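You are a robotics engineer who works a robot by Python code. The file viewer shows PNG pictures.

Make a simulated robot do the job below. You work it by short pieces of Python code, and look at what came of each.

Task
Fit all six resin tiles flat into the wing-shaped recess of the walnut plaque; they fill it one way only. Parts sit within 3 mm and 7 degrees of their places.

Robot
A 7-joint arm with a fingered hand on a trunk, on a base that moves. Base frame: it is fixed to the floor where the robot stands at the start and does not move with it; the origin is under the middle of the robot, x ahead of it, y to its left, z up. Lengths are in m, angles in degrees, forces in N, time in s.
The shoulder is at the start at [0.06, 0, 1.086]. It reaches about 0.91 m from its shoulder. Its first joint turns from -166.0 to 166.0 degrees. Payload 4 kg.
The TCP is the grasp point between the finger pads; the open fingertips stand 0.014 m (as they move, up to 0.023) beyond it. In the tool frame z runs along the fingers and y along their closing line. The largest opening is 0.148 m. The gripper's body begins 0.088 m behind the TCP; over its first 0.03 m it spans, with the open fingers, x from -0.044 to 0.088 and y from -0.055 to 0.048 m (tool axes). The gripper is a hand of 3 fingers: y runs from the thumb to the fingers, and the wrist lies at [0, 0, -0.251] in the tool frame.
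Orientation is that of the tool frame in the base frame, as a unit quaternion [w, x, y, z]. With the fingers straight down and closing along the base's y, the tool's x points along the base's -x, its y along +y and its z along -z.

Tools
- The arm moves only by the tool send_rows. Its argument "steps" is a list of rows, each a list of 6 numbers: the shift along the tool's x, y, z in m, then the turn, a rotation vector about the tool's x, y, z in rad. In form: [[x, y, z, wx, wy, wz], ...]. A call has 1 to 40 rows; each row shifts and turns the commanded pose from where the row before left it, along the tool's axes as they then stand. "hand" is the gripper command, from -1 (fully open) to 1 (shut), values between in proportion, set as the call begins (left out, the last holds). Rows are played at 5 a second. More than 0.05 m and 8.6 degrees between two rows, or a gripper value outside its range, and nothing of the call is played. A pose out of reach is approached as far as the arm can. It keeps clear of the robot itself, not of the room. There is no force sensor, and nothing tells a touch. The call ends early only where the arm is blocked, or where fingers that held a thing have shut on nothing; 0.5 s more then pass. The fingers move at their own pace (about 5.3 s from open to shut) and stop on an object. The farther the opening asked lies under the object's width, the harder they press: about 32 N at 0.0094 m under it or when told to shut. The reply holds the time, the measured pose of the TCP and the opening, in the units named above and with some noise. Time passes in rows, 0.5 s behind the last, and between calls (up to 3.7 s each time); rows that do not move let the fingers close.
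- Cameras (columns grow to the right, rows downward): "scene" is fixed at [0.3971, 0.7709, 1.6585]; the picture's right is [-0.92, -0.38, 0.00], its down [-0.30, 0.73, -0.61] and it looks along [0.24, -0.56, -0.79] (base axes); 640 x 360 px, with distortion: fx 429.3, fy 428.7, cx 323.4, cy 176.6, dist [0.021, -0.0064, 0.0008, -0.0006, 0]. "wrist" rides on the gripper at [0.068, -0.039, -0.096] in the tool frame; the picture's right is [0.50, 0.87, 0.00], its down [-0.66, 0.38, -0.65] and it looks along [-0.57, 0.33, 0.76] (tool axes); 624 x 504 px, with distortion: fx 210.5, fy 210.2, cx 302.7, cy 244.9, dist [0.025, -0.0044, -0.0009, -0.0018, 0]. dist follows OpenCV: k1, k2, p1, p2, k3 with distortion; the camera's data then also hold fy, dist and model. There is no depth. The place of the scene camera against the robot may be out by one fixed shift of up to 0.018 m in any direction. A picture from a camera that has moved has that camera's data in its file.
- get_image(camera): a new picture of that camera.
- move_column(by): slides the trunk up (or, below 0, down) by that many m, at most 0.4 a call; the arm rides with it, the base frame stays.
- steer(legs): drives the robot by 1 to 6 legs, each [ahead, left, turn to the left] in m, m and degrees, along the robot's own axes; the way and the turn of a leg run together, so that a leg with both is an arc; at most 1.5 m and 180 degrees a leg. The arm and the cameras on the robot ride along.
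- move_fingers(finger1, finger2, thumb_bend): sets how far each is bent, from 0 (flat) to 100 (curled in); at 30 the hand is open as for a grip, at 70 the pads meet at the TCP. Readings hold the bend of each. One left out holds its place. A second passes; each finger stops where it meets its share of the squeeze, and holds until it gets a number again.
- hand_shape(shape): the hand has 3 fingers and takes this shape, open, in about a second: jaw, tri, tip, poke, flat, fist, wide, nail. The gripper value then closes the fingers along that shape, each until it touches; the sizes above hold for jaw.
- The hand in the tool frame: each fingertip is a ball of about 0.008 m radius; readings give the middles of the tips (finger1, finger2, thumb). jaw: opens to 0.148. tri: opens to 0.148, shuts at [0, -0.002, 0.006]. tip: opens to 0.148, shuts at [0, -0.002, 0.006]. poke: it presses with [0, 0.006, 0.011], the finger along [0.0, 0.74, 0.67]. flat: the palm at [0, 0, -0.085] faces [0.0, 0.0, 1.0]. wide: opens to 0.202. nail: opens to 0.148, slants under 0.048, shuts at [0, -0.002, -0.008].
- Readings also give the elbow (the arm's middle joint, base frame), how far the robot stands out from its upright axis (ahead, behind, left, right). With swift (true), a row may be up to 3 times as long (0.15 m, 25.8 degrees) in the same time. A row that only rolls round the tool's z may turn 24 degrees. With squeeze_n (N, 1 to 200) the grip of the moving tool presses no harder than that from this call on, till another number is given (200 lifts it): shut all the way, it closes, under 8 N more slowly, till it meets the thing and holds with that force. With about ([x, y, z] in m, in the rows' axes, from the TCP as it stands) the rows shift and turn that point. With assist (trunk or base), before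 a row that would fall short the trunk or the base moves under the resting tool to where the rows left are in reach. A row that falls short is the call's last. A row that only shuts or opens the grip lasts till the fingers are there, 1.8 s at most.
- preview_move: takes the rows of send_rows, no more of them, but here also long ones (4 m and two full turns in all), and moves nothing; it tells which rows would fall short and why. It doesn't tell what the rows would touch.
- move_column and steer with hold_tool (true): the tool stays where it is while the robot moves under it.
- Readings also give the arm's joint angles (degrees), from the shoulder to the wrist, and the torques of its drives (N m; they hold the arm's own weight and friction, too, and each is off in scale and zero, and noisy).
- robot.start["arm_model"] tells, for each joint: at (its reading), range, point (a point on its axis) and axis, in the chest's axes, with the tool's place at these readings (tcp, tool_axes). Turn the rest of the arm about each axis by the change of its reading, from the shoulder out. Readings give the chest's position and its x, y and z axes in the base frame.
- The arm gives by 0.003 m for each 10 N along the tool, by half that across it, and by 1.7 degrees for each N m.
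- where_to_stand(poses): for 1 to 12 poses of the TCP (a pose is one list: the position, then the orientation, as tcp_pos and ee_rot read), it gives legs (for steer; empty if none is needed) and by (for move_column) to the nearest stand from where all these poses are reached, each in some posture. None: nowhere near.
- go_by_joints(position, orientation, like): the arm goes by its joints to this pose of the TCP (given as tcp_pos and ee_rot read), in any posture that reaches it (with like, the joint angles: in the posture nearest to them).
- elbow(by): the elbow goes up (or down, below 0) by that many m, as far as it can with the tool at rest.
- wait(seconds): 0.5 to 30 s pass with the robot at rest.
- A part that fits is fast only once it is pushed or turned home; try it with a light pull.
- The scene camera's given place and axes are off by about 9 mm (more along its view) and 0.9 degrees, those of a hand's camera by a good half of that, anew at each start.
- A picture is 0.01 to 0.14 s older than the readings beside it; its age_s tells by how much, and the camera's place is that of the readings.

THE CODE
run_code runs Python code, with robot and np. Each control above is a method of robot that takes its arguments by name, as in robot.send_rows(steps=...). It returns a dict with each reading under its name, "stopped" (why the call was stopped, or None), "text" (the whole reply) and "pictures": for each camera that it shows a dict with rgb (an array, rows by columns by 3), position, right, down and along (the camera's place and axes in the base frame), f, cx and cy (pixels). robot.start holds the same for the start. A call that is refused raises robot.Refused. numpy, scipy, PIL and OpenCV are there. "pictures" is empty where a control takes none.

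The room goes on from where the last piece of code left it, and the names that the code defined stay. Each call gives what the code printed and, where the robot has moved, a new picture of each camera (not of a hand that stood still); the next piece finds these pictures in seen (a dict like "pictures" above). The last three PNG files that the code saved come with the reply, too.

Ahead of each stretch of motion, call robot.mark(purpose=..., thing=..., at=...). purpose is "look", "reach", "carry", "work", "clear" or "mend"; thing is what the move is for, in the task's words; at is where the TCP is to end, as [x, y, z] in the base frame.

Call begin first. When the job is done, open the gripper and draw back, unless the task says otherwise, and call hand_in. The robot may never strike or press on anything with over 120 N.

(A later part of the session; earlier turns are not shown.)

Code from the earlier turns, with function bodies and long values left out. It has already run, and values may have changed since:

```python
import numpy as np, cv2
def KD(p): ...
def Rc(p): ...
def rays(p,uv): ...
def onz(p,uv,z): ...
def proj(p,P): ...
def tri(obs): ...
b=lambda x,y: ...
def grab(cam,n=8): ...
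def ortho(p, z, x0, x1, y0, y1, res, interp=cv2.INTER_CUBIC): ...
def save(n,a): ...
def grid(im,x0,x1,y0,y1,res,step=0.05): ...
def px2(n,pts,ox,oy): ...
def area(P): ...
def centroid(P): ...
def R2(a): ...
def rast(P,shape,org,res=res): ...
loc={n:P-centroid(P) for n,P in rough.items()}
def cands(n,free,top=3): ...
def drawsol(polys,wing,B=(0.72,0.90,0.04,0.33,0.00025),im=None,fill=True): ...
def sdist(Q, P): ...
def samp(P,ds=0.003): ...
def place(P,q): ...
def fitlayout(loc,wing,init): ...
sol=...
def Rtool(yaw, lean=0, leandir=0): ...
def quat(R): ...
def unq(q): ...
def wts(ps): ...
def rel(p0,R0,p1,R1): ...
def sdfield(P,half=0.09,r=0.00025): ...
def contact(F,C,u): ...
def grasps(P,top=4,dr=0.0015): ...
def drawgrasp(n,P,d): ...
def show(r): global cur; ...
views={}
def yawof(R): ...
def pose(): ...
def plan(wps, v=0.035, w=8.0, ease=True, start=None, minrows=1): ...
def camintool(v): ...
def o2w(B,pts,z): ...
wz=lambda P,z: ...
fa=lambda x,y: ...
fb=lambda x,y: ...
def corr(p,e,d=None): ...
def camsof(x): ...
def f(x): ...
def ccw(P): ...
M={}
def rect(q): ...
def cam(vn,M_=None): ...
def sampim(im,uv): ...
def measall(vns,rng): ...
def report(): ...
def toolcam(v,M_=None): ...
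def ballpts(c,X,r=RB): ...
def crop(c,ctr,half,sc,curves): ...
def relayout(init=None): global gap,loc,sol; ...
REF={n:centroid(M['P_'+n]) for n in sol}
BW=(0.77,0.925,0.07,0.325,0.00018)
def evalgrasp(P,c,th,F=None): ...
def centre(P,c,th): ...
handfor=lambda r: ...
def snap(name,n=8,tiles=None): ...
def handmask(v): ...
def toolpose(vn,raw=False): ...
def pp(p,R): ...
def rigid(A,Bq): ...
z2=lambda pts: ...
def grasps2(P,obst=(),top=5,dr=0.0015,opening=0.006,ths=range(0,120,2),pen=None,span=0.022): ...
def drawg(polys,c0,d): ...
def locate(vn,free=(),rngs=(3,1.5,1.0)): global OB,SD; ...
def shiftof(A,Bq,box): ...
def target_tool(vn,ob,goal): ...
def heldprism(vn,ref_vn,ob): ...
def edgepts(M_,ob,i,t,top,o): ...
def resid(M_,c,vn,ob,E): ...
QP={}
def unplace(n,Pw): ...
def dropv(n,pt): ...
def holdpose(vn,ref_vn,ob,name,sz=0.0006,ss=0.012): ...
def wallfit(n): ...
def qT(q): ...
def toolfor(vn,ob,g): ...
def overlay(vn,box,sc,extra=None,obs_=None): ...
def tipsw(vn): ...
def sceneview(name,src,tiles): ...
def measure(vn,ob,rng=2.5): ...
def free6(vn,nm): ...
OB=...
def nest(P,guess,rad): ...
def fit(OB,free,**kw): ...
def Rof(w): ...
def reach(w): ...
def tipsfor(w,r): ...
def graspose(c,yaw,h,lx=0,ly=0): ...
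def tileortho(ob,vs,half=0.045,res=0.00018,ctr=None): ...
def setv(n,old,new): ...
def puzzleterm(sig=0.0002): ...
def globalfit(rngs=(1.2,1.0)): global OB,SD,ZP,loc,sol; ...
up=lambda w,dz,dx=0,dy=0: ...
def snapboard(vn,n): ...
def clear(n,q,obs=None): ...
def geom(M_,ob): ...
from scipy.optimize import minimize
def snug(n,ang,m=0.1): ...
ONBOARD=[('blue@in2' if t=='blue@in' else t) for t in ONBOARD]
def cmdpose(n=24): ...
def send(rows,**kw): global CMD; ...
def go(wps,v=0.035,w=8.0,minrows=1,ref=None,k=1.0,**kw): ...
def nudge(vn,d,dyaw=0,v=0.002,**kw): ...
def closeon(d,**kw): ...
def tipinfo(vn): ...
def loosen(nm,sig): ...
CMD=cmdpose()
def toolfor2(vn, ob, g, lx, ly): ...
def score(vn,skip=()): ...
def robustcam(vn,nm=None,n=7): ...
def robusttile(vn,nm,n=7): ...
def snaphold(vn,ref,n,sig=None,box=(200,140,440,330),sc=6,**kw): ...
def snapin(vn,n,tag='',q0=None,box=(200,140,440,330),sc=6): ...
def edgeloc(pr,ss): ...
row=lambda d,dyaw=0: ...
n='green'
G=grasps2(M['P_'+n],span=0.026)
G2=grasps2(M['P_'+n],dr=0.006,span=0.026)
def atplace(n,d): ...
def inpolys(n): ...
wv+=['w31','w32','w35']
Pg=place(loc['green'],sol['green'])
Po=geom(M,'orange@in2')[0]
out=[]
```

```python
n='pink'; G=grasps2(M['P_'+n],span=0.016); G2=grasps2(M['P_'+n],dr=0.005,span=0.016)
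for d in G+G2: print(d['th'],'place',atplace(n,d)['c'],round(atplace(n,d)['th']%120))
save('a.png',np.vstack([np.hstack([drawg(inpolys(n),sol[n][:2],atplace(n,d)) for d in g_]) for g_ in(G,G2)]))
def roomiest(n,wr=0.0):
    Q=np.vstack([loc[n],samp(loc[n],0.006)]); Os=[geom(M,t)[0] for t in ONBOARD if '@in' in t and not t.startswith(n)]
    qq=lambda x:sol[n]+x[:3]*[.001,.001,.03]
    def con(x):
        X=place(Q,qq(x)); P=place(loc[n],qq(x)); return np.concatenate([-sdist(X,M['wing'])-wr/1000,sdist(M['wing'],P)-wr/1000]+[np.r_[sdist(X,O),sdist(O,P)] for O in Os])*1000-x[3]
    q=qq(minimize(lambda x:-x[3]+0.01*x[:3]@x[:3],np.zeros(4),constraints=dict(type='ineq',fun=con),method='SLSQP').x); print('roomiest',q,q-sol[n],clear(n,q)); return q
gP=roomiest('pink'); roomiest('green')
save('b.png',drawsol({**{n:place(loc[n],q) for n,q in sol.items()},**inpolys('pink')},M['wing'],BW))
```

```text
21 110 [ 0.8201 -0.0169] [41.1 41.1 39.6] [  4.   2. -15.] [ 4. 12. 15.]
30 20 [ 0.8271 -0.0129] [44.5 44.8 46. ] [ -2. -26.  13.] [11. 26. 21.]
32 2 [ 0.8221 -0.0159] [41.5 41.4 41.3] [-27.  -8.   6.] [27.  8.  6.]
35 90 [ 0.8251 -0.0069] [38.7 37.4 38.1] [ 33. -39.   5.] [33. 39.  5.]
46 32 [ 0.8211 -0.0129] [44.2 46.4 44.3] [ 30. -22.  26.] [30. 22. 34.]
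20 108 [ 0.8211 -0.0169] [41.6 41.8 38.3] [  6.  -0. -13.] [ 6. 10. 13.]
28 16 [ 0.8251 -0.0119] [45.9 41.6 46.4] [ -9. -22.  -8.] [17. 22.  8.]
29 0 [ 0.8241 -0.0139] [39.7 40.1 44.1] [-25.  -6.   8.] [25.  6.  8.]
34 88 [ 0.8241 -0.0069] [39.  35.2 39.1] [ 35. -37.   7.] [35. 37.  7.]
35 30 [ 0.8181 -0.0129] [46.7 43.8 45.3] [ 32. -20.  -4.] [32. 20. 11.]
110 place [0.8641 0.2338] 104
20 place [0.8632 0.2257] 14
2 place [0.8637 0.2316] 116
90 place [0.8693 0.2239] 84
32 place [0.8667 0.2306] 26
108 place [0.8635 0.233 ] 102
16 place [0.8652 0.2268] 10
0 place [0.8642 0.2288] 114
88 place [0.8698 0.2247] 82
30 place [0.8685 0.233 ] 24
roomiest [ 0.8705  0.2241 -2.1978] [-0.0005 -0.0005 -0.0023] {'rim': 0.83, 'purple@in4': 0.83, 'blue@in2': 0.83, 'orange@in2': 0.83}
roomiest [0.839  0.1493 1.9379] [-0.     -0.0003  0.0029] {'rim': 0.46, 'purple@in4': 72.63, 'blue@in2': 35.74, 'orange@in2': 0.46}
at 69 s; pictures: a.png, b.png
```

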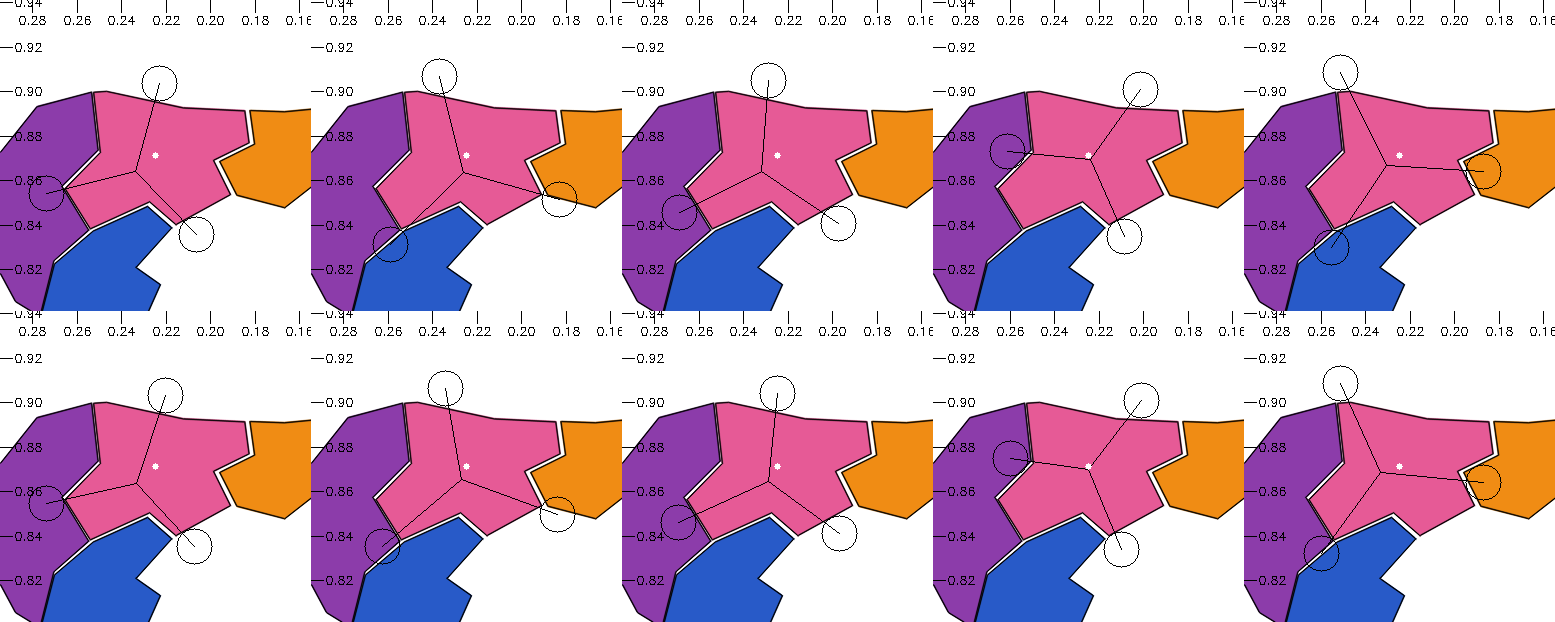

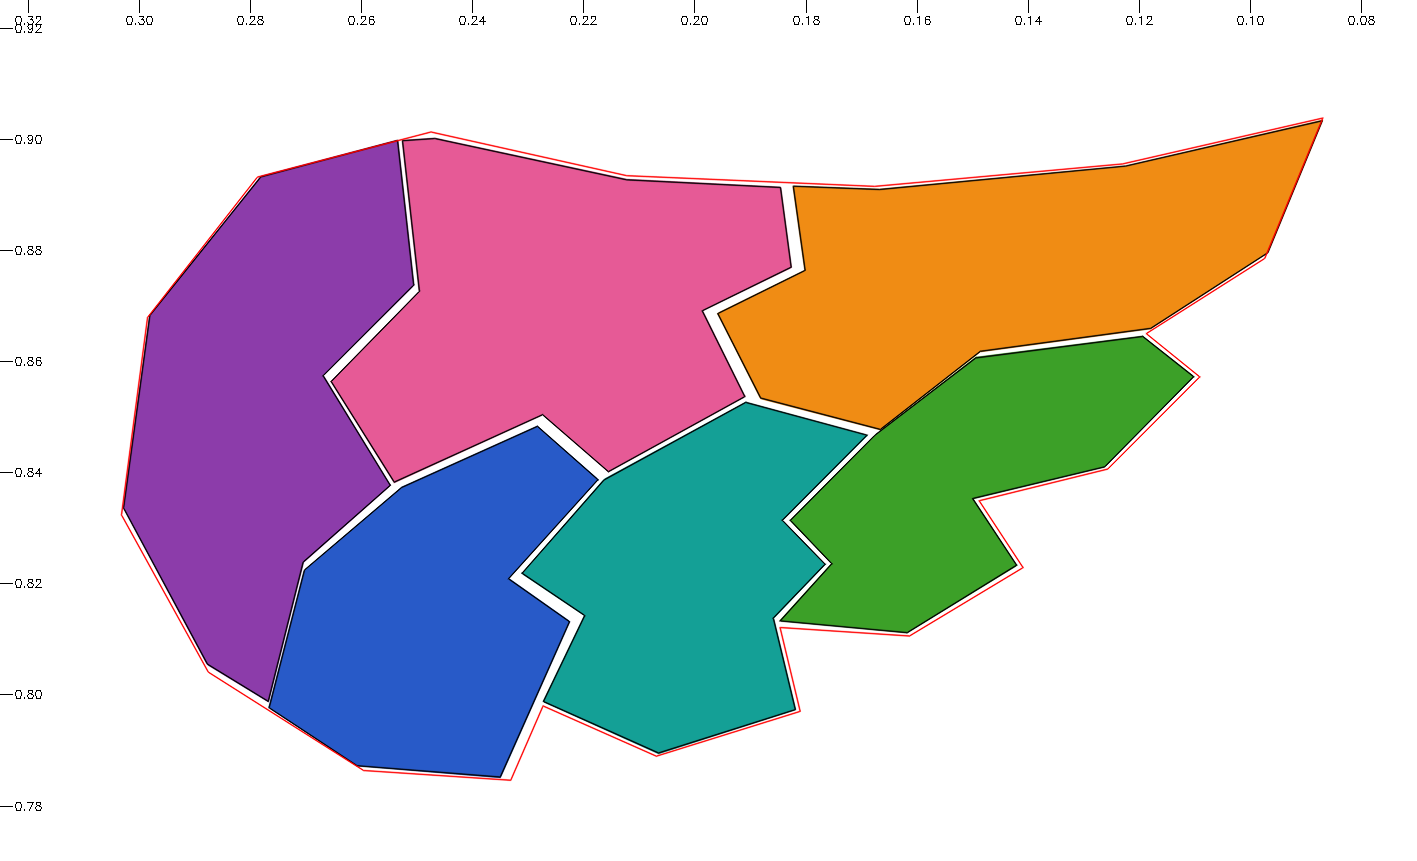

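```python
gc,gr,al=centre(M['P_pink'],np.array([0.822,-0.016]),2); print(gc,gr,al); Wg=graspose(gc,-28,0.0042)
p=CMD[0]
robot.mark(purpose='reach',thing='pink resin tile',at=Wg[:3])
go([[p[0]-0.0005,p[1]+0.003,0.831,57.4,-1.4,-1.0],[p[0]-0.004,p[1]+0.002,0.853,56,-1,-1],[0.835,0.05,0.862,-10],up(Wg,0.022)],v=0.025,hand=handfor(0.046))
def snapboard(vn,n):
    v=snap(vn); v['mask']=handmask(v); old=[t for t in v['tiles'] if t.split('@')[0]==n][0]; nm=n+'@b'+vn[1:]
    M['q_'+nm]=M['q_'+old].copy() if '@' in old else np.r_[REF[n],0]; v['tiles']=[t for t in v['tiles'] if t!=old]+[nm]
    robustcam(vn,nm,5); locate(vn,['q_'+nm]); print('was',REF[n]); tipinfo(vn); save('a.png',overlay(vn,(180,110,460,320),5,obs_=OB)); return v
v=snapboard('w36','pink')
```

```text
[ 0.8222 -0.0159] [0.0414 0.0414 0.0414] [-27.3876  -8.3698   5.8744]
14 rows; cmd (array([ 0.8222, -0.0159,  0.8312]), -28.0, array([-0., -0.]))
{'stopped': None, 'clock': 72.3, 'tcp_pos': [0.8228, -0.0163, 0.8309], 'ee_rot': [-0.002, 0.242, 0.97, 0.001], 'width': 0.0759, 'bend': [49.0, 49.0, 50.0], 'fingertips': [[0.0397, 0.0225, 0.0058], [-0.0402, 0.0225, 0.0062], [-0.0006, -0.0459, 0.0064]], 'joint angles': [13.1, 68.4, -8.6, 45.3, 8.8, 66.9, -82.7], 'joint torques': [-1.09, -30.03, -1.73, -4.35, -0.1, -0.09, -0.01], 'elbow': [0.5284, 0.0893, 1.1755], 'robot x, y, heading': [0.1571, 0.1724, -1.1], 'chest position': [0.1552, 0.1722, 1.085]}
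157 152 157 157 157 
w36 tool (array([ 0.8247, -0.0165,  0.8309]), -28.0, array([0.11, 0.23])) raw (array([ 0.8236, -0.0167,  0.8317]), -28.02, array([0.2 , 0.19])) sd [0.0001 0.0001 0.0001 0.0004 0.0005 0.0004]
q_pink@b36 [ 0.8233 -0.0061  0.0038] [0.0001 0.0001 0.0014]
{'board': (44, 0.13), 'plaq': (46, 0.09), 'wing': (88, 0.08), 'purple@in4': (20, 0.05), 'orange@in2': (55, 0.17), 'pink@b36': (167, 0.2)}
was [ 0.8235 -0.0059]
[[ 0.8002  0.022   0.8253]
 [ 0.8707 -0.0155  0.8246]
 [ 0.8037 -0.0573  0.8245]] [0.0113 0.0156 0.0123]
at 72 s; pictures: scene, wrist, a.png
```

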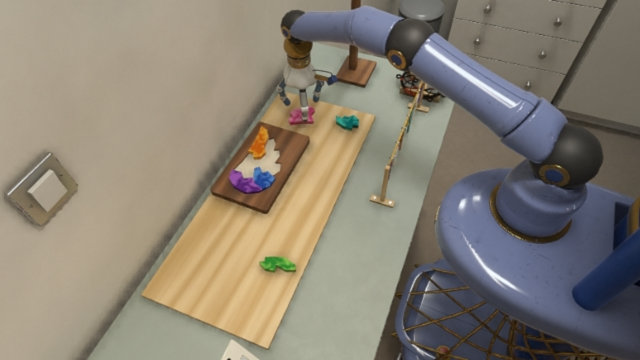

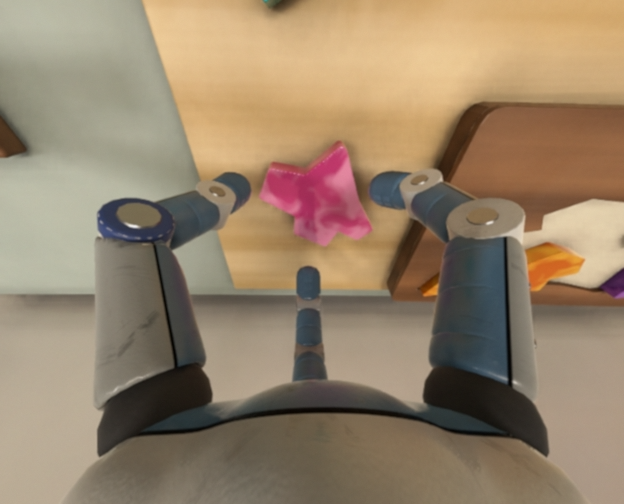

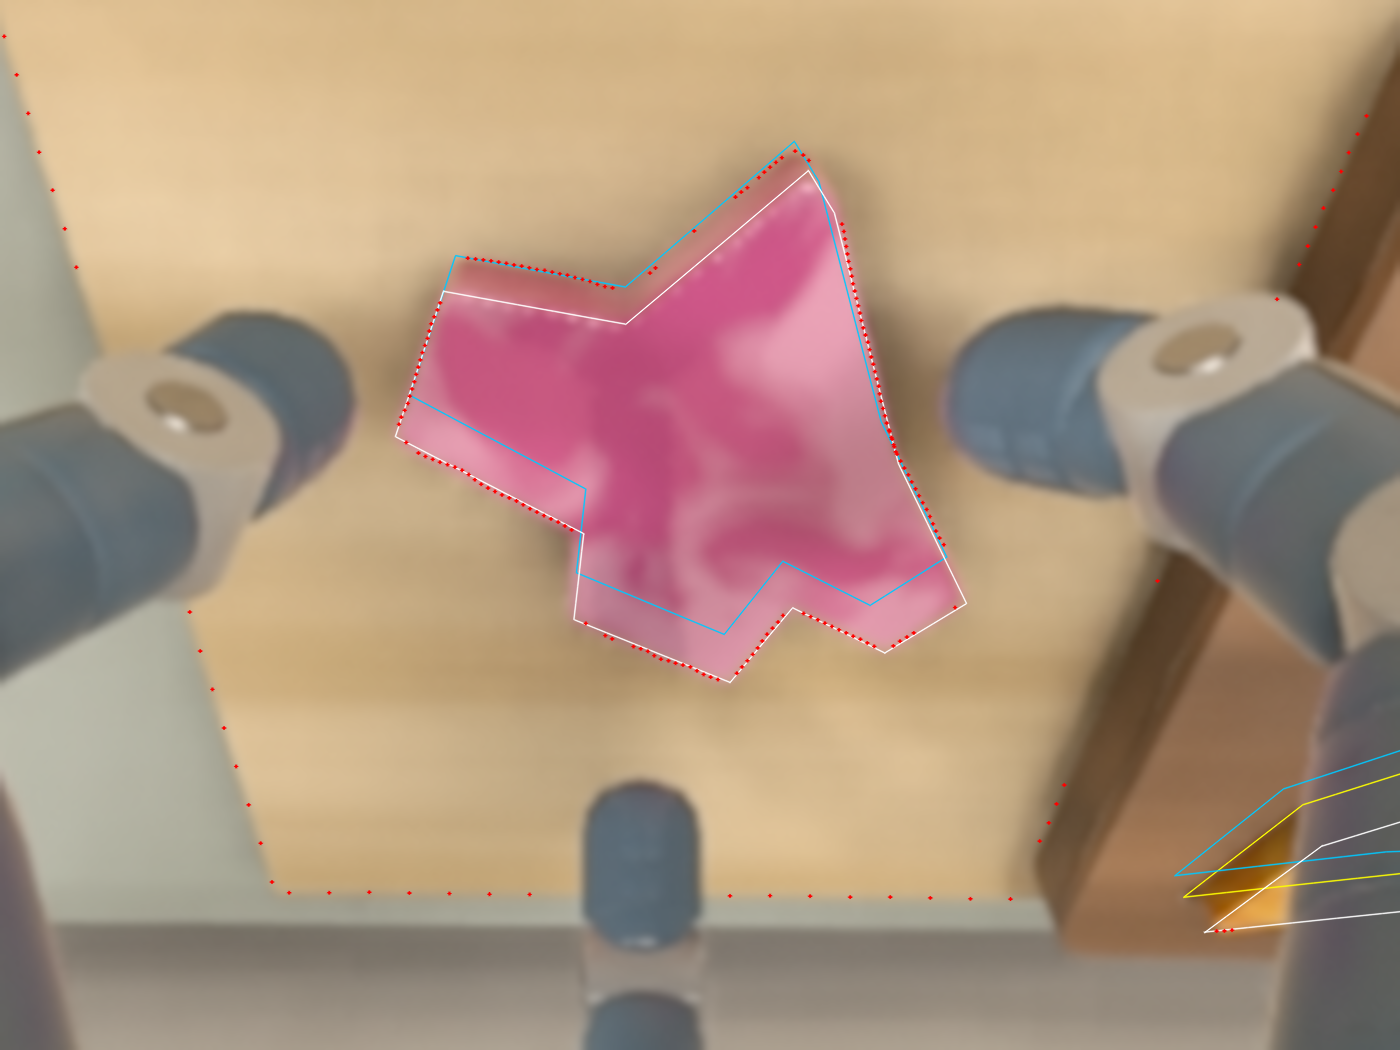

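```python
views['w36']['tiles']=[('pink' if t.startswith('pink') else t) for t in views['w36']['tiles']]; wv.append('w36'); globalfit()
gc,gr,al=centre(M['P_pink'],np.array([0.822,-0.016]),2); print(gc,gr,al); Wg=graspose(gc,-28,0.0044)
OFF=np.array([0.0016,0.0002,0.0002]); cw=lambda w:[w[0]-OFF[0],w[1]-OFF[1],w[2]-OFF[2]]+list(w[3:])
go([cw(up(Wg,0.012)),cw(Wg)],v=0.005)
v=snapboard('w37','pink')
```

```text
[0.7898 0.0201 0.0046 0.0128 0.     0.0005] [-0.0029  0.0062 -0.0015  0.0061 -0.006  -0.0004] gaps [0.8163 0.97  ] {'purple': array([ 0.8516,  0.2778, -0.1515]), 'pink': array([ 0.871 ,  0.2241, -2.199 ]), 'orange': array([0.8753, 0.1443, 2.069 ]), 'blue': array([ 0.8156,  0.2464, -2.1155]), 'green': array([0.8391, 0.1497, 1.9369]), 'teal': array([ 0.8205,  0.2013, -0.7168])}
[ 0.8222 -0.0161] [0.0414 0.0414 0.0414] [-27.5535  -8.9615   5.3245]
6 rows; cmd (array([ 0.8206, -0.0163,  0.8092]), -28.0, array([-0., -0.]))
{'stopped': None, 'clock': 73.8, 'tcp_pos': [0.8217, -0.016, 0.8092], 'ee_rot': [-0.002, 0.242, 0.97, 0.0], 'width': 0.0759, 'bend': [49.0, 49.0, 50.0], 'fingertips': [[0.0397, 0.0225, 0.0058], [-0.0402, 0.0225, 0.0062], [-0.0006, -0.0459, 0.0064]], 'joint angles': [13.2, 69.9, -8.3, 46.2, 8.8, 64.6, -82.9], 'joint torques': [-0.67, -29.53, -1.33, -4.25, -0.03, -0.06, 0.01], 'elbow': [0.5324, 0.0875, 1.1668], 'robot x, y, heading': [0.1571, 0.1724, -1.1], 'chest position': [0.1552, 0.1722, 1.085]}
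173 173 173 173 173 
w37 tool (array([ 0.8226, -0.0168,  0.8096]), -27.9, array([0.11, 0.18])) raw (array([ 0.8224, -0.0165,  0.8102]), -27.87, array([0.2 , 0.14])) sd [0.0001 0.0001 0.0001 0.0003 0.0004 0.0004]
q_pink@b37 [ 0.8236 -0.0058  0.0016] [0.0001 0.0001 0.001 ]
{'board': (49, 0.08), 'plaq': (40, 0.05), 'wing': (83, 0.07), 'orange@in2': (75, 0.1), 'pink@b37': (176, 0.08)}
was [ 0.8235 -0.0059]
[[ 0.798   0.0217  0.8039]
 [ 0.8686 -0.0157  0.8032]
 [ 0.8016 -0.0576  0.8032]] [0.0118 0.0135 0.0136]
at 74 s; pictures: scene, wrist, a.png
```

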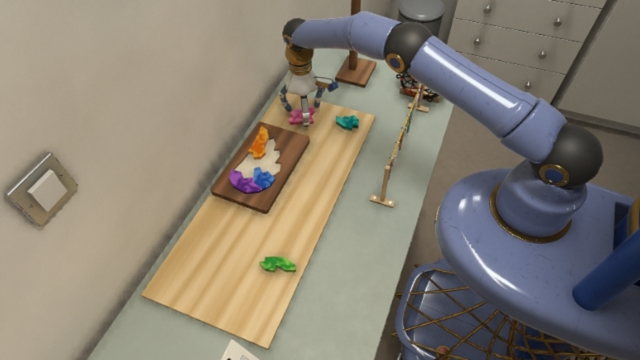

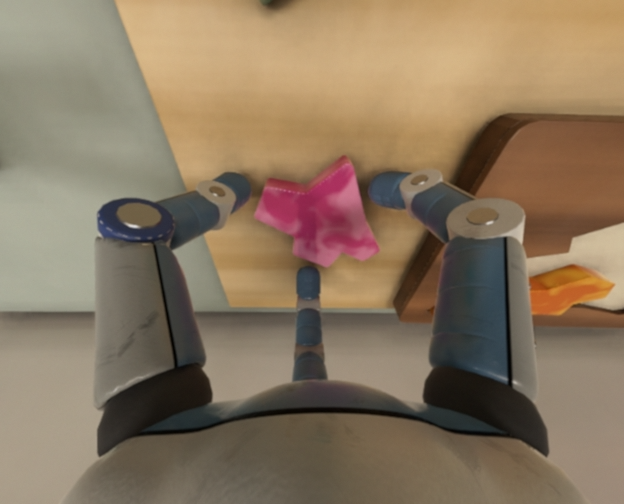

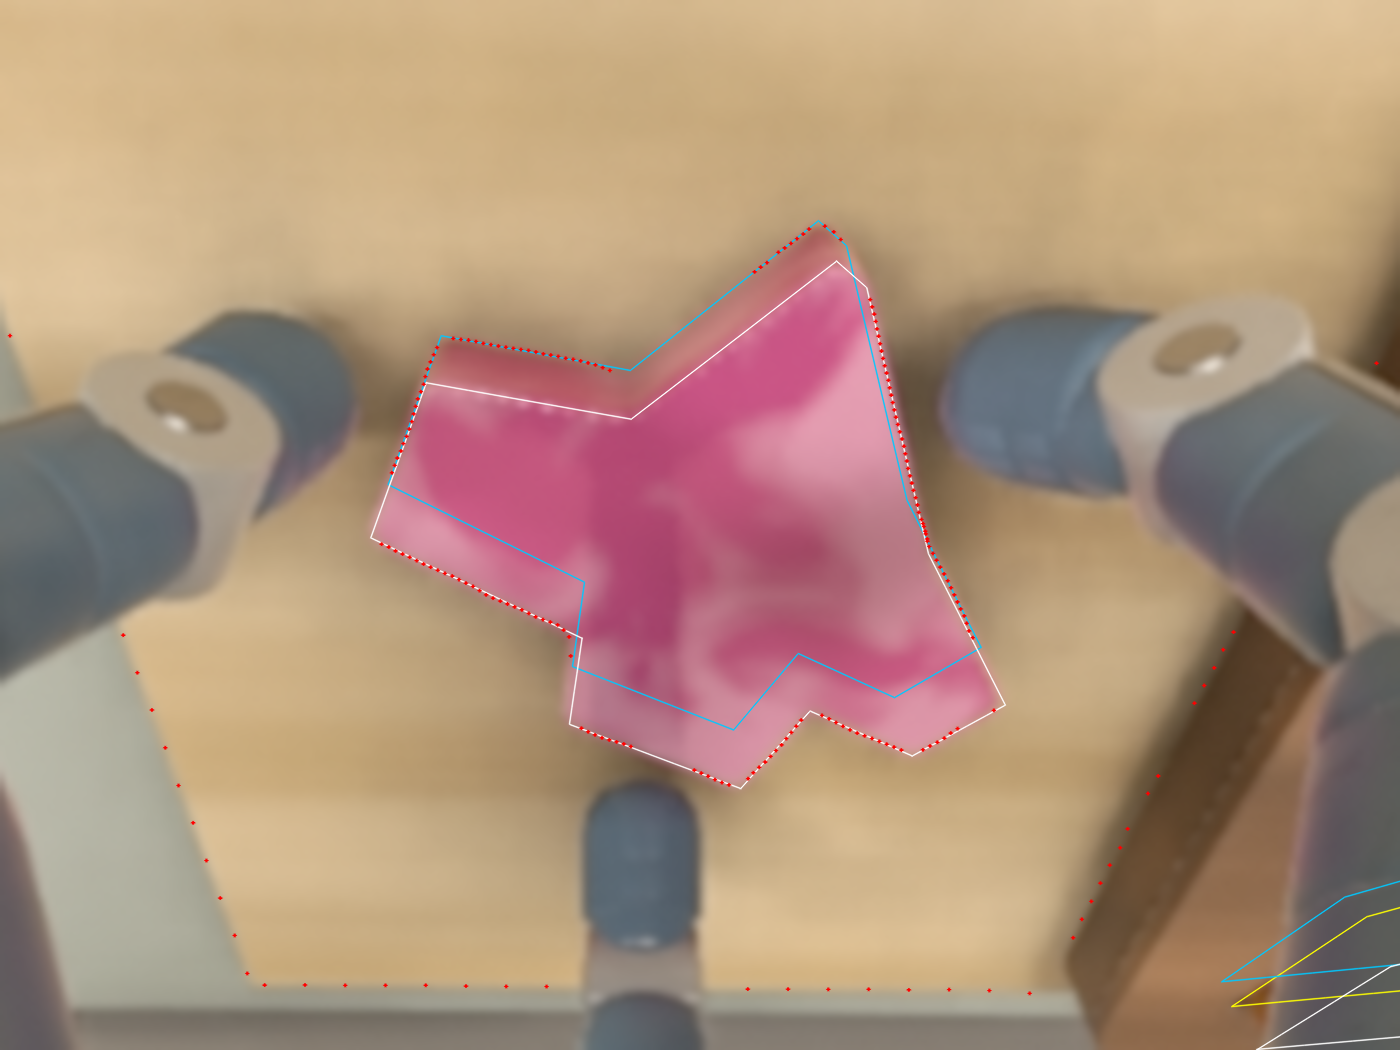

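```python
send([[0]*6],hand=1,squeeze_n=6); ONBOARD.remove('pink'); BX=dict(box=(180,110,460,320),sc=5)
v=snaphold('w38','w37','pink',sig=[.003,.003,.1,.0006,.012,.012],**BX)
Wp=toolfor('w38','pink@h38',np.r_[sol['pink'],0.815]); print(Wp,reach(Wp))
assert cur['width']>0.05
robot.mark(purpose='carry',thing='pink resin tile',at=Wp[:3])
nudge('w38',[0,0,15],v=0.008)
v=snaphold('w39','w38','pink',**BX)
```

```text
1 rows; cmd (array([ 0.8206, -0.0163,  0.8092]), -28.0, array([-0., -0.]))
{'stopped': None, 'clock': 75.1, 'tcp_pos': [0.8217, -0.016, 0.8095], 'ee_rot': [-0.002, 0.242, 0.97, 0.0], 'width': 0.0607, 'bend': [53.0, 53.0, 54.0], 'fingertips': [[0.0338, 0.0202, 0.0063], [-0.0346, 0.0191, 0.0059], [0.0002, -0.0385, 0.0057]], 'joint angles': [13.2, 69.8, -8.4, 46.3, 8.8, 64.5, -82.9], 'joint torques': [-0.83, -29.41, -1.3, -4.27, 0.02, -0.03, 0.03], 'elbow': [0.53, 0.0872, 1.1693], 'robot x, y, heading': [0.1571, 0.1724, -1.1], 'chest position': [0.1552, 0.1722, 1.085]}
174 173 174 174 174 174 174 
w38 tool (array([ 0.8225, -0.0168,  0.8099]), -27.92, array([0.1 , 0.16])) raw (array([ 0.8224, -0.0165,  0.8106]), -27.88, array([0.19, 0.11])) sd [0.0001 0.0001 0.0001 0.0004 0.0004 0.0004]
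q_pink@h38 [ 0.8244 -0.0056  0.0014  0.7905 -0.0022 -0.0046] [0.0001 0.0001 0.0012 0.0001 0.0039 0.0028]
{'board': (50, 0.07), 'plaq': (42, 0.04), 'wing': (83, 0.09), 'orange@in2': (74, 0.1), 'pink@h38': (127, 0.06)}
pred [ 0.8235 -0.0058  0.0012  0.7906  0.0003 -0.0003]
[[ 0.8021  0.0169  0.8037]
 [ 0.862  -0.0161  0.8038]
 [ 0.8043 -0.0507  0.8041]] [0.0059 0.007  0.0066]
[0.8630052130251482, 0.23223199566254793, 0.834285371306113, -153.9960729889419, -0.18616448693070206, -0.30689384714430495] 0.6493
4 rows; cmd (array([ 0.8206, -0.0163,  0.8242]), -28.0, array([-0., -0.]))
{'stopped': None, 'clock': 76.3, 'tcp_pos': [0.8206, -0.0162, 0.8243], 'ee_rot': [-0.002, 0.242, 0.97, 0.0], 'width': 0.0546, 'bend': [57.0, 57.0, 55.0], 'fingertips': [[0.0291, 0.0161, 0.0047], [-0.0285, 0.0163, 0.0047], [-0.0003, -0.0335, 0.0054]], 'joint angles': [13.2, 68.3, -8.3, 46.5, 8.6, 65.8, -82.9], 'joint torques': [-0.65, -28.91, -1.41, -4.99, -0.04, 0.09, 0.02], 'elbow': [0.5258, 0.0867, 1.1771], 'robot x, y, heading': [0.1571, 0.1724, -1.1], 'chest position': [0.1553, 0.1722, 1.085]}
171 170 171 171 171 171 171 
w39 tool (array([ 0.8225, -0.017 ,  0.8249]), -27.91, array([0.11, 0.19])) raw (array([ 0.8221, -0.0163,  0.8256]), -27.96, array([0.17, 0.24])) sd [0.0001 0.0001 0.0001 0.0004 0.0005 0.0004]
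q_pink@h39 [ 0.8187 -0.0081  0.1285  0.8044 -0.0177 -0.0175] [0.0004 0.0001 0.0074 0.0004 0.0097 0.0104]
{'board': (47, 0.09), 'plaq': (52, 0.05), 'wing': (85, 0.09), 'teal': (3, 0.17), 'purple@in4': (12, 0.03), 'orange@in2': (57, 0.12), 'pink@h39': (43, 0.07)}
pred [ 0.8243 -0.0059  0.0015  0.8056 -0.0028 -0.0044]
[[ 0.8043  0.0108  0.8203]
 [ 0.8553 -0.0159  0.8201]
 [ 0.8071 -0.0467  0.8195]] [ 0.0001  0.0058 -0.0023]
at 76 s; pictures: scene, wrist, a.png
```

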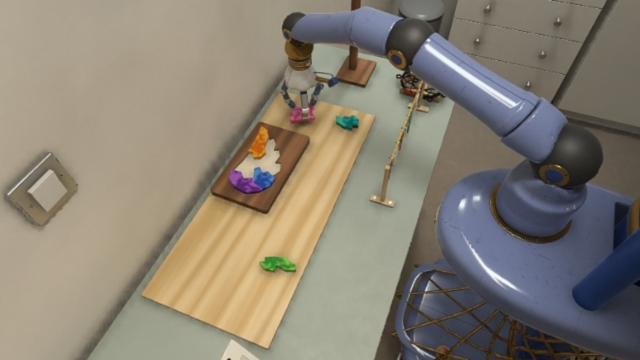

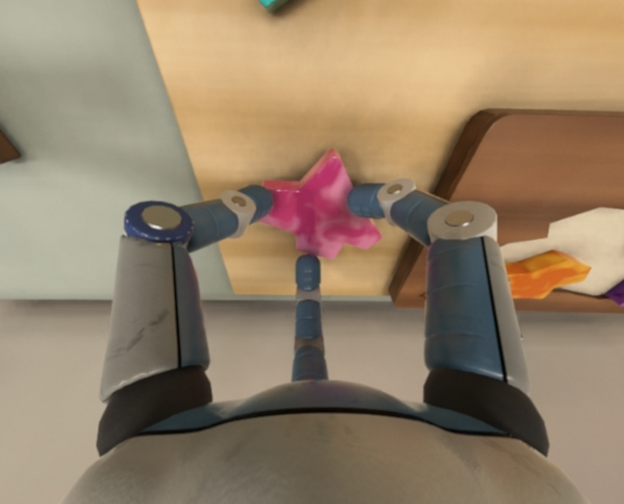

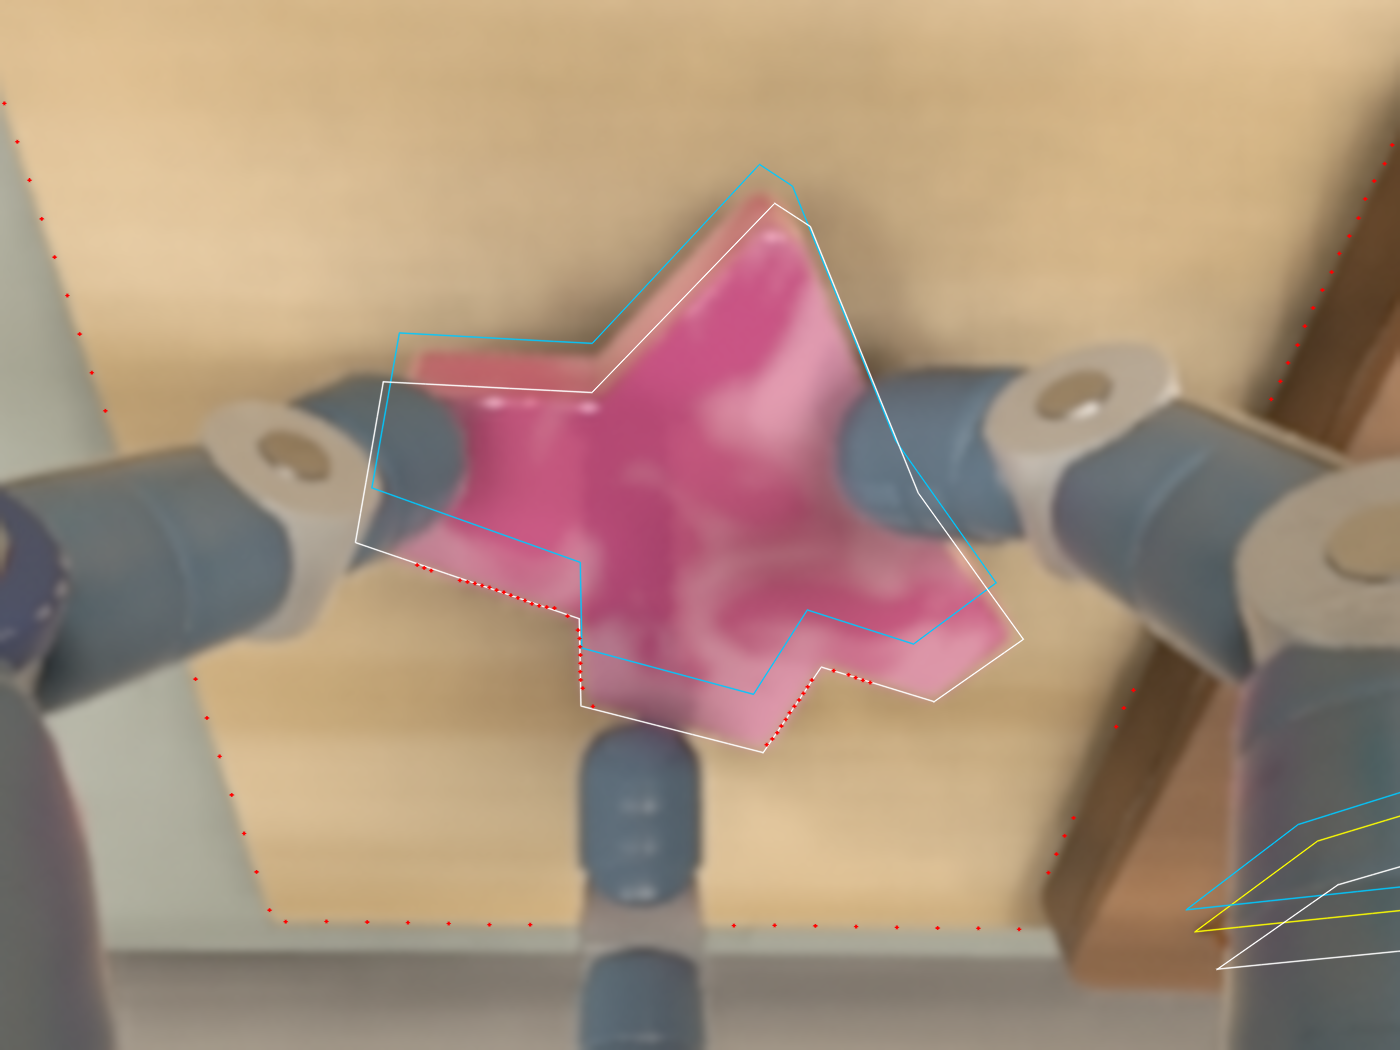

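```python
M.pop('q_pink@h39'); QP.pop('q_pink@h39'); M['q_pink@1']=np.array([0.827,-0.007,0.14]); views['w39']['tiles'][-1]='pink@1'; ONBOARD.append('pink@1')
robusttile('w39','pink@1',14); locate('w39',['q_pink@1']); free6('w39','pink@1'); save('a.png',overlay('w39',(180,110,460,320),5,obs_=OB))
P=geom(M,'pink@1')[0]; d=np.degrees(M['q_pink@1'][2]); c0=place((gc-REF['pink'])[None],M['q_pink@1'])[0]
for th in(-6,-4,-2,0,2): print(th,centre(P,c0,th+d))
```

```text
w39 tool (array([ 0.8225, -0.017 ,  0.8249]), -27.91, array([0.11, 0.19])) raw (array([ 0.8221, -0.0163,  0.8256]), -27.96, array([0.17, 0.24])) sd [0.0001 0.0001 0.0001 0.0004 0.0005 0.0004]
q_pink@1 [ 0.8289 -0.0087  0.1567] [0.0001 0.0001 0.0018]
{'board': (47, 0.09), 'plaq': (52, 0.05), 'wing': (85, 0.09), 'teal': (3, 0.17), 'purple@in4': (12, 0.03), 'orange@in2': (57, 0.12), 'pink@1': (65, 0.09)}
free pink@1 [ 0.8291 -0.0089  0.1275  0.7903  0.0735 -0.066 ] [0.0006 0.0001 0.007  0.0008 0.0121 0.0126] floor 0.7903
-6 (array([ 0.8272, -0.0201]), array([0.0408, 0.0408, 0.0408]), array([-19.5535,  -0.9615,  13.3245]))
-4 (array([ 0.8277, -0.0199]), array([0.0409, 0.0409, 0.0409]), array([-21.5535,  -2.9615,  11.3245]))
-2 (array([ 0.8282, -0.0196]), array([0.041, 0.041, 0.041]), array([-23.5535,  -4.9615,   9.3245]))
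0 (array([ 0.8287, -0.0193]), array([0.0412, 0.0412, 0.0412]), array([-25.5535,  -6.9615,   7.3245]))
2 (array([ 0.8292, -0.019 ]), array([0.0414, 0.0414, 0.0414]), array([-27.5535,  -8.9615,   5.3245]))
at 76 s; pictures: a.png
```

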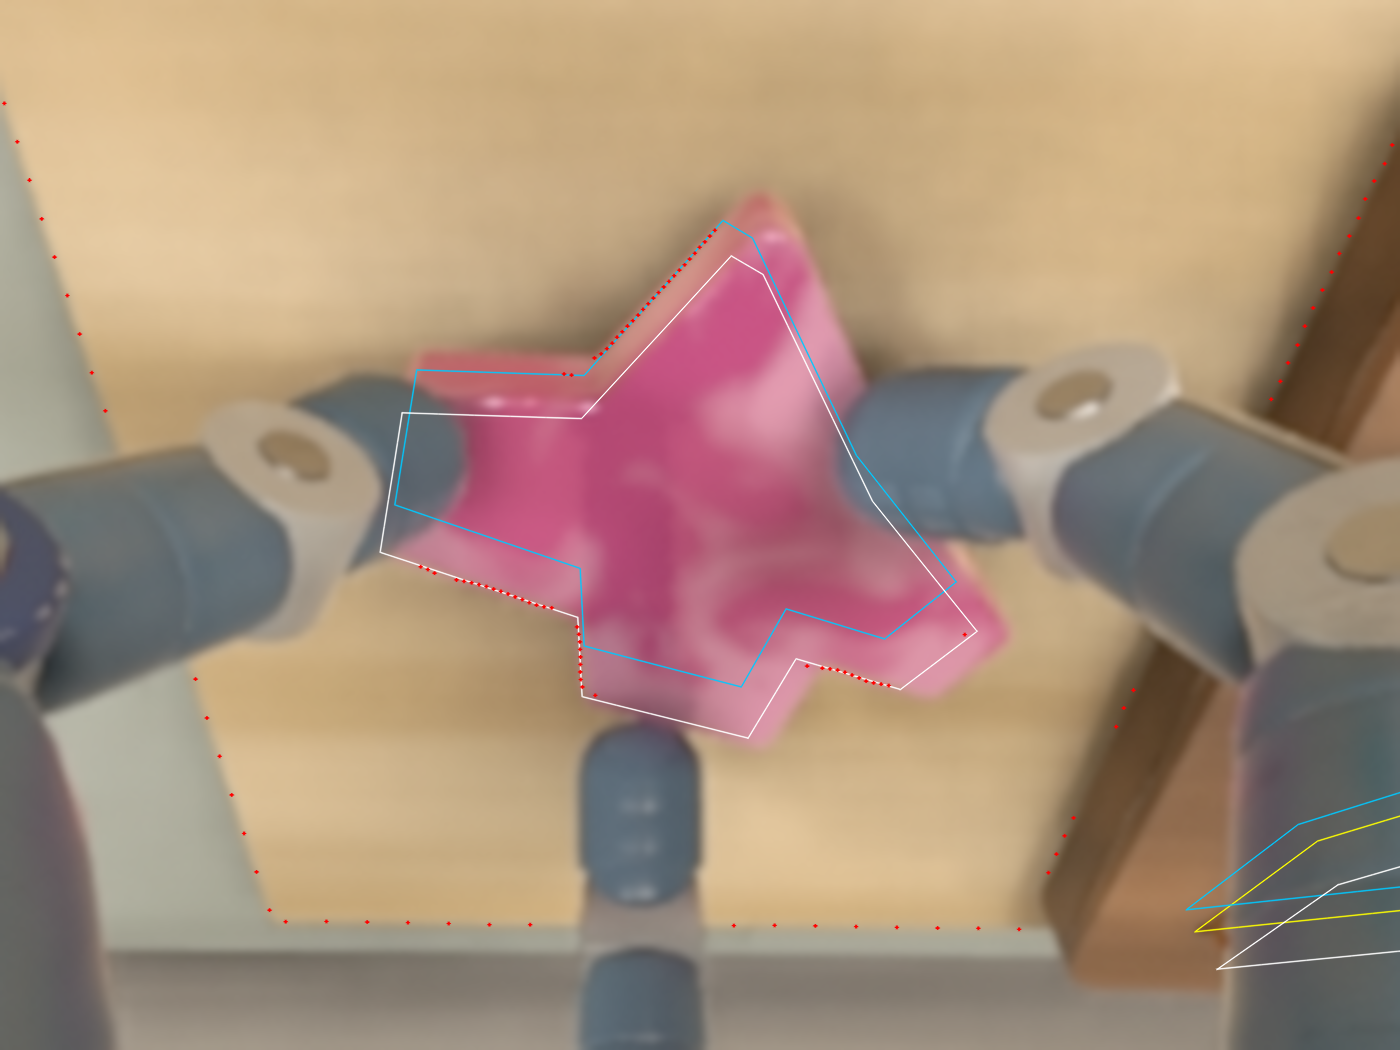

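```python
robot.mark(purpose='mend',thing='pink resin tile',at=[0.826,-0.017,0.807])
send([[0]*6],hand=handfor(0.046))
v=snap('w40'); v['mask']=handmask(v); robustcam('w40','pink@1',3); M['q_pink@1']=np.array([0.827,-0.005,0.14]); robusttile('w40','pink@1',14); locate('w40',['q_pink@1']); free6('w40','pink@1'); save('a.png',overlay('w40',(180,110,460,320),5,obs_=OB))
```

```text
1 rows; cmd (array([ 0.8206, -0.0163,  0.8242]), -28.0, array([-0., -0.]))
{'stopped': None, 'clock': 77.3, 'tcp_pos': [0.8206, -0.0162, 0.8244], 'ee_rot': [-0.002, 0.242, 0.97, 0.0], 'width': 0.0755, 'bend': [50.0, 50.0, 50.0], 'fingertips': [[0.0386, 0.0226, 0.0063], [-0.04, 0.0234, 0.0057], [-0.0006, -0.046, 0.0053]], 'joint angles': [13.2, 68.4, -8.3, 46.5, 8.6, 65.8, -82.9], 'joint torques': [-0.75, -29.09, -1.35, -4.49, -0.03, 0.0, 0.02], 'elbow': [0.5258, 0.0867, 1.1771], 'robot x, y, heading': [0.1571, 0.1724, -1.1], 'chest position': [0.1552, 0.1722, 1.085]}
170 169 170 
w40 tool (array([ 0.8225, -0.017 ,  0.8251]), -27.91, array([0.11, 0.17])) raw (array([ 0.8221, -0.0162,  0.8257]), -27.95, array([0.18, 0.24])) sd [0.0001 0.0001 0.0001 0.0004 0.0005 0.0004]
q_pink@1 [ 0.8211 -0.0065  0.1615] [0.0001 0.     0.0013]
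{'board': (45, 0.1), 'plaq': (48, 0.05), 'wing': (85, 0.07), 'teal': (1, 0.11), 'purple@in4': (12, 0.05), 'orange@in2': (55, 0.1), 'pink@1': (169, 0.09)}
free pink@1 [ 0.8209 -0.0066  0.1549  0.7906 -0.     -0.0177] [0.0001 0.     0.0019 0.0001 0.0047 0.0043] floor 0.7903
at 77 s; pictures: scene, wrist, a.png
```

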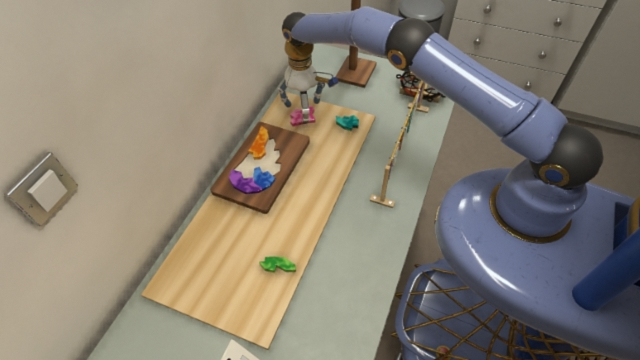

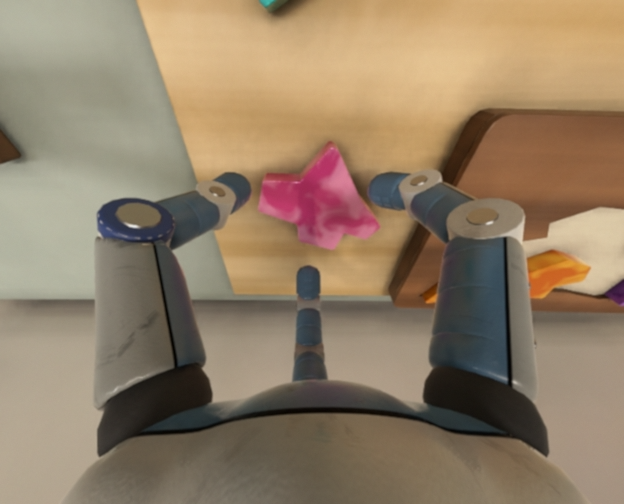

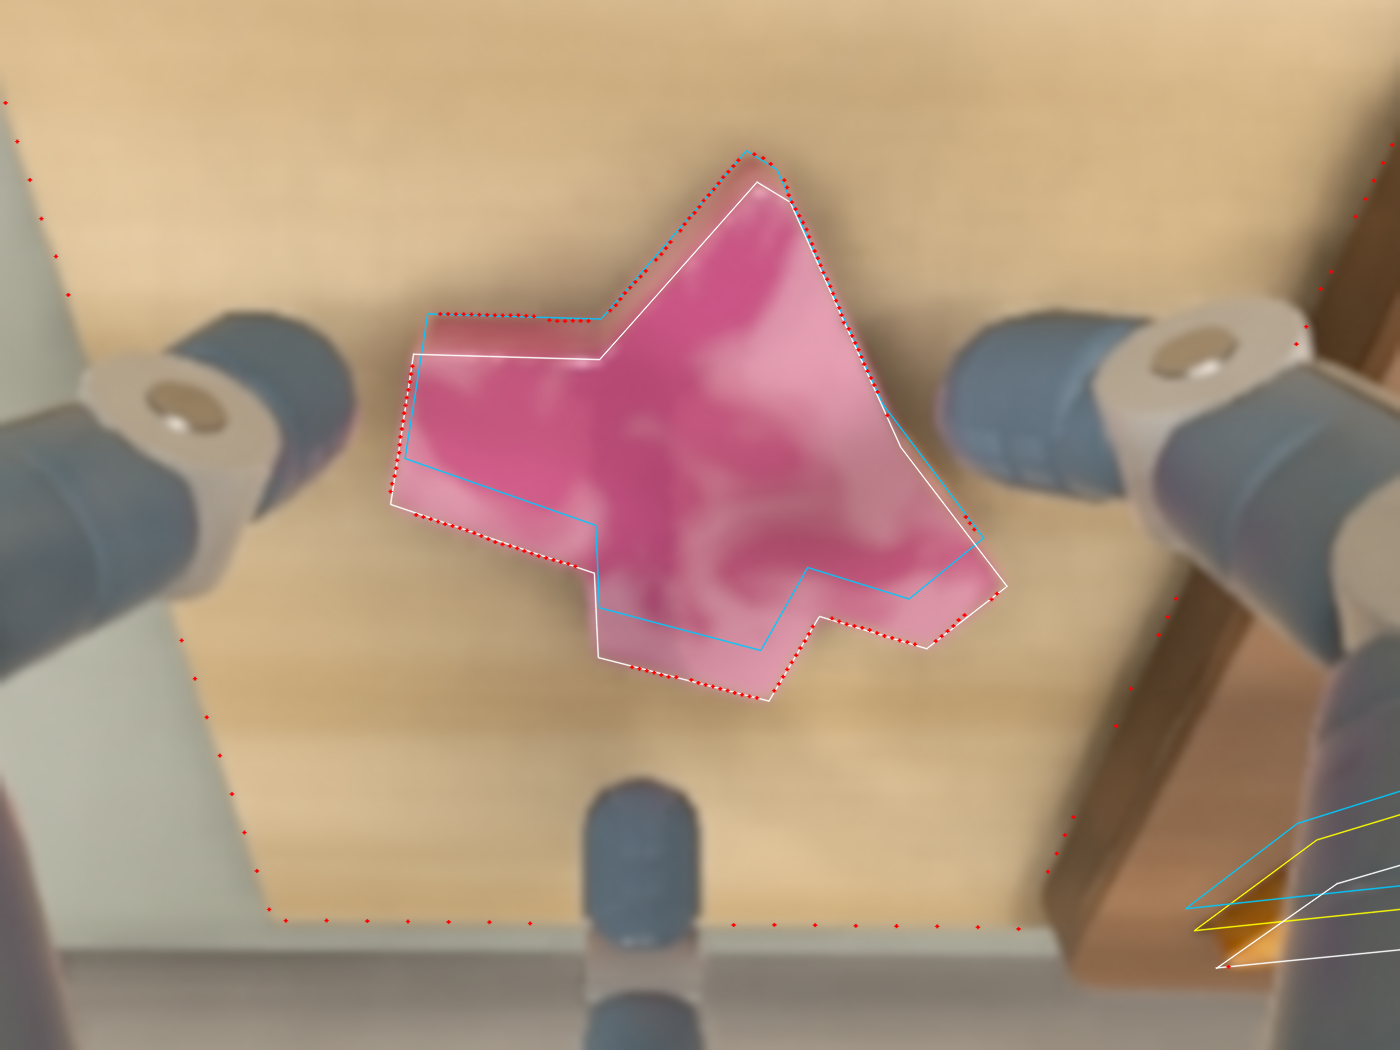

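```python
out=[]
for k in('w1','w2','w3','w4','w40','w26'):
    c=cam('S'); c['rgb']=views[k]['scene']['rgb']; p,R=toolpose(k); u=np.array([0.866,-0.5,0])
    cs=[proj(c,R.apply([u*r_+[0,0,z] for z in(-0.085,-0.125)])+p) for r_ in(0.08,0.09,0.10,0.11)]
    out.append(crop(c,proj(c,R.apply(u*0.08+[0,0,-0.105])+p)[0],25,10,cs))
save('a.png',np.vstack([np.hstack(out[:3]),np.hstack(out[3:])]))
B=(0.9,1.1,-1.8,-0.6,0.0008)
save('b.png',np.vstack([grid(ortho(cam(k),z,*B),*B,0.02) for k,z in(('w0',0),('w0',0.09),('w1',0.09),('S',0.09))]))
```

```text
at 77 s; pictures: a.png, b.png
```

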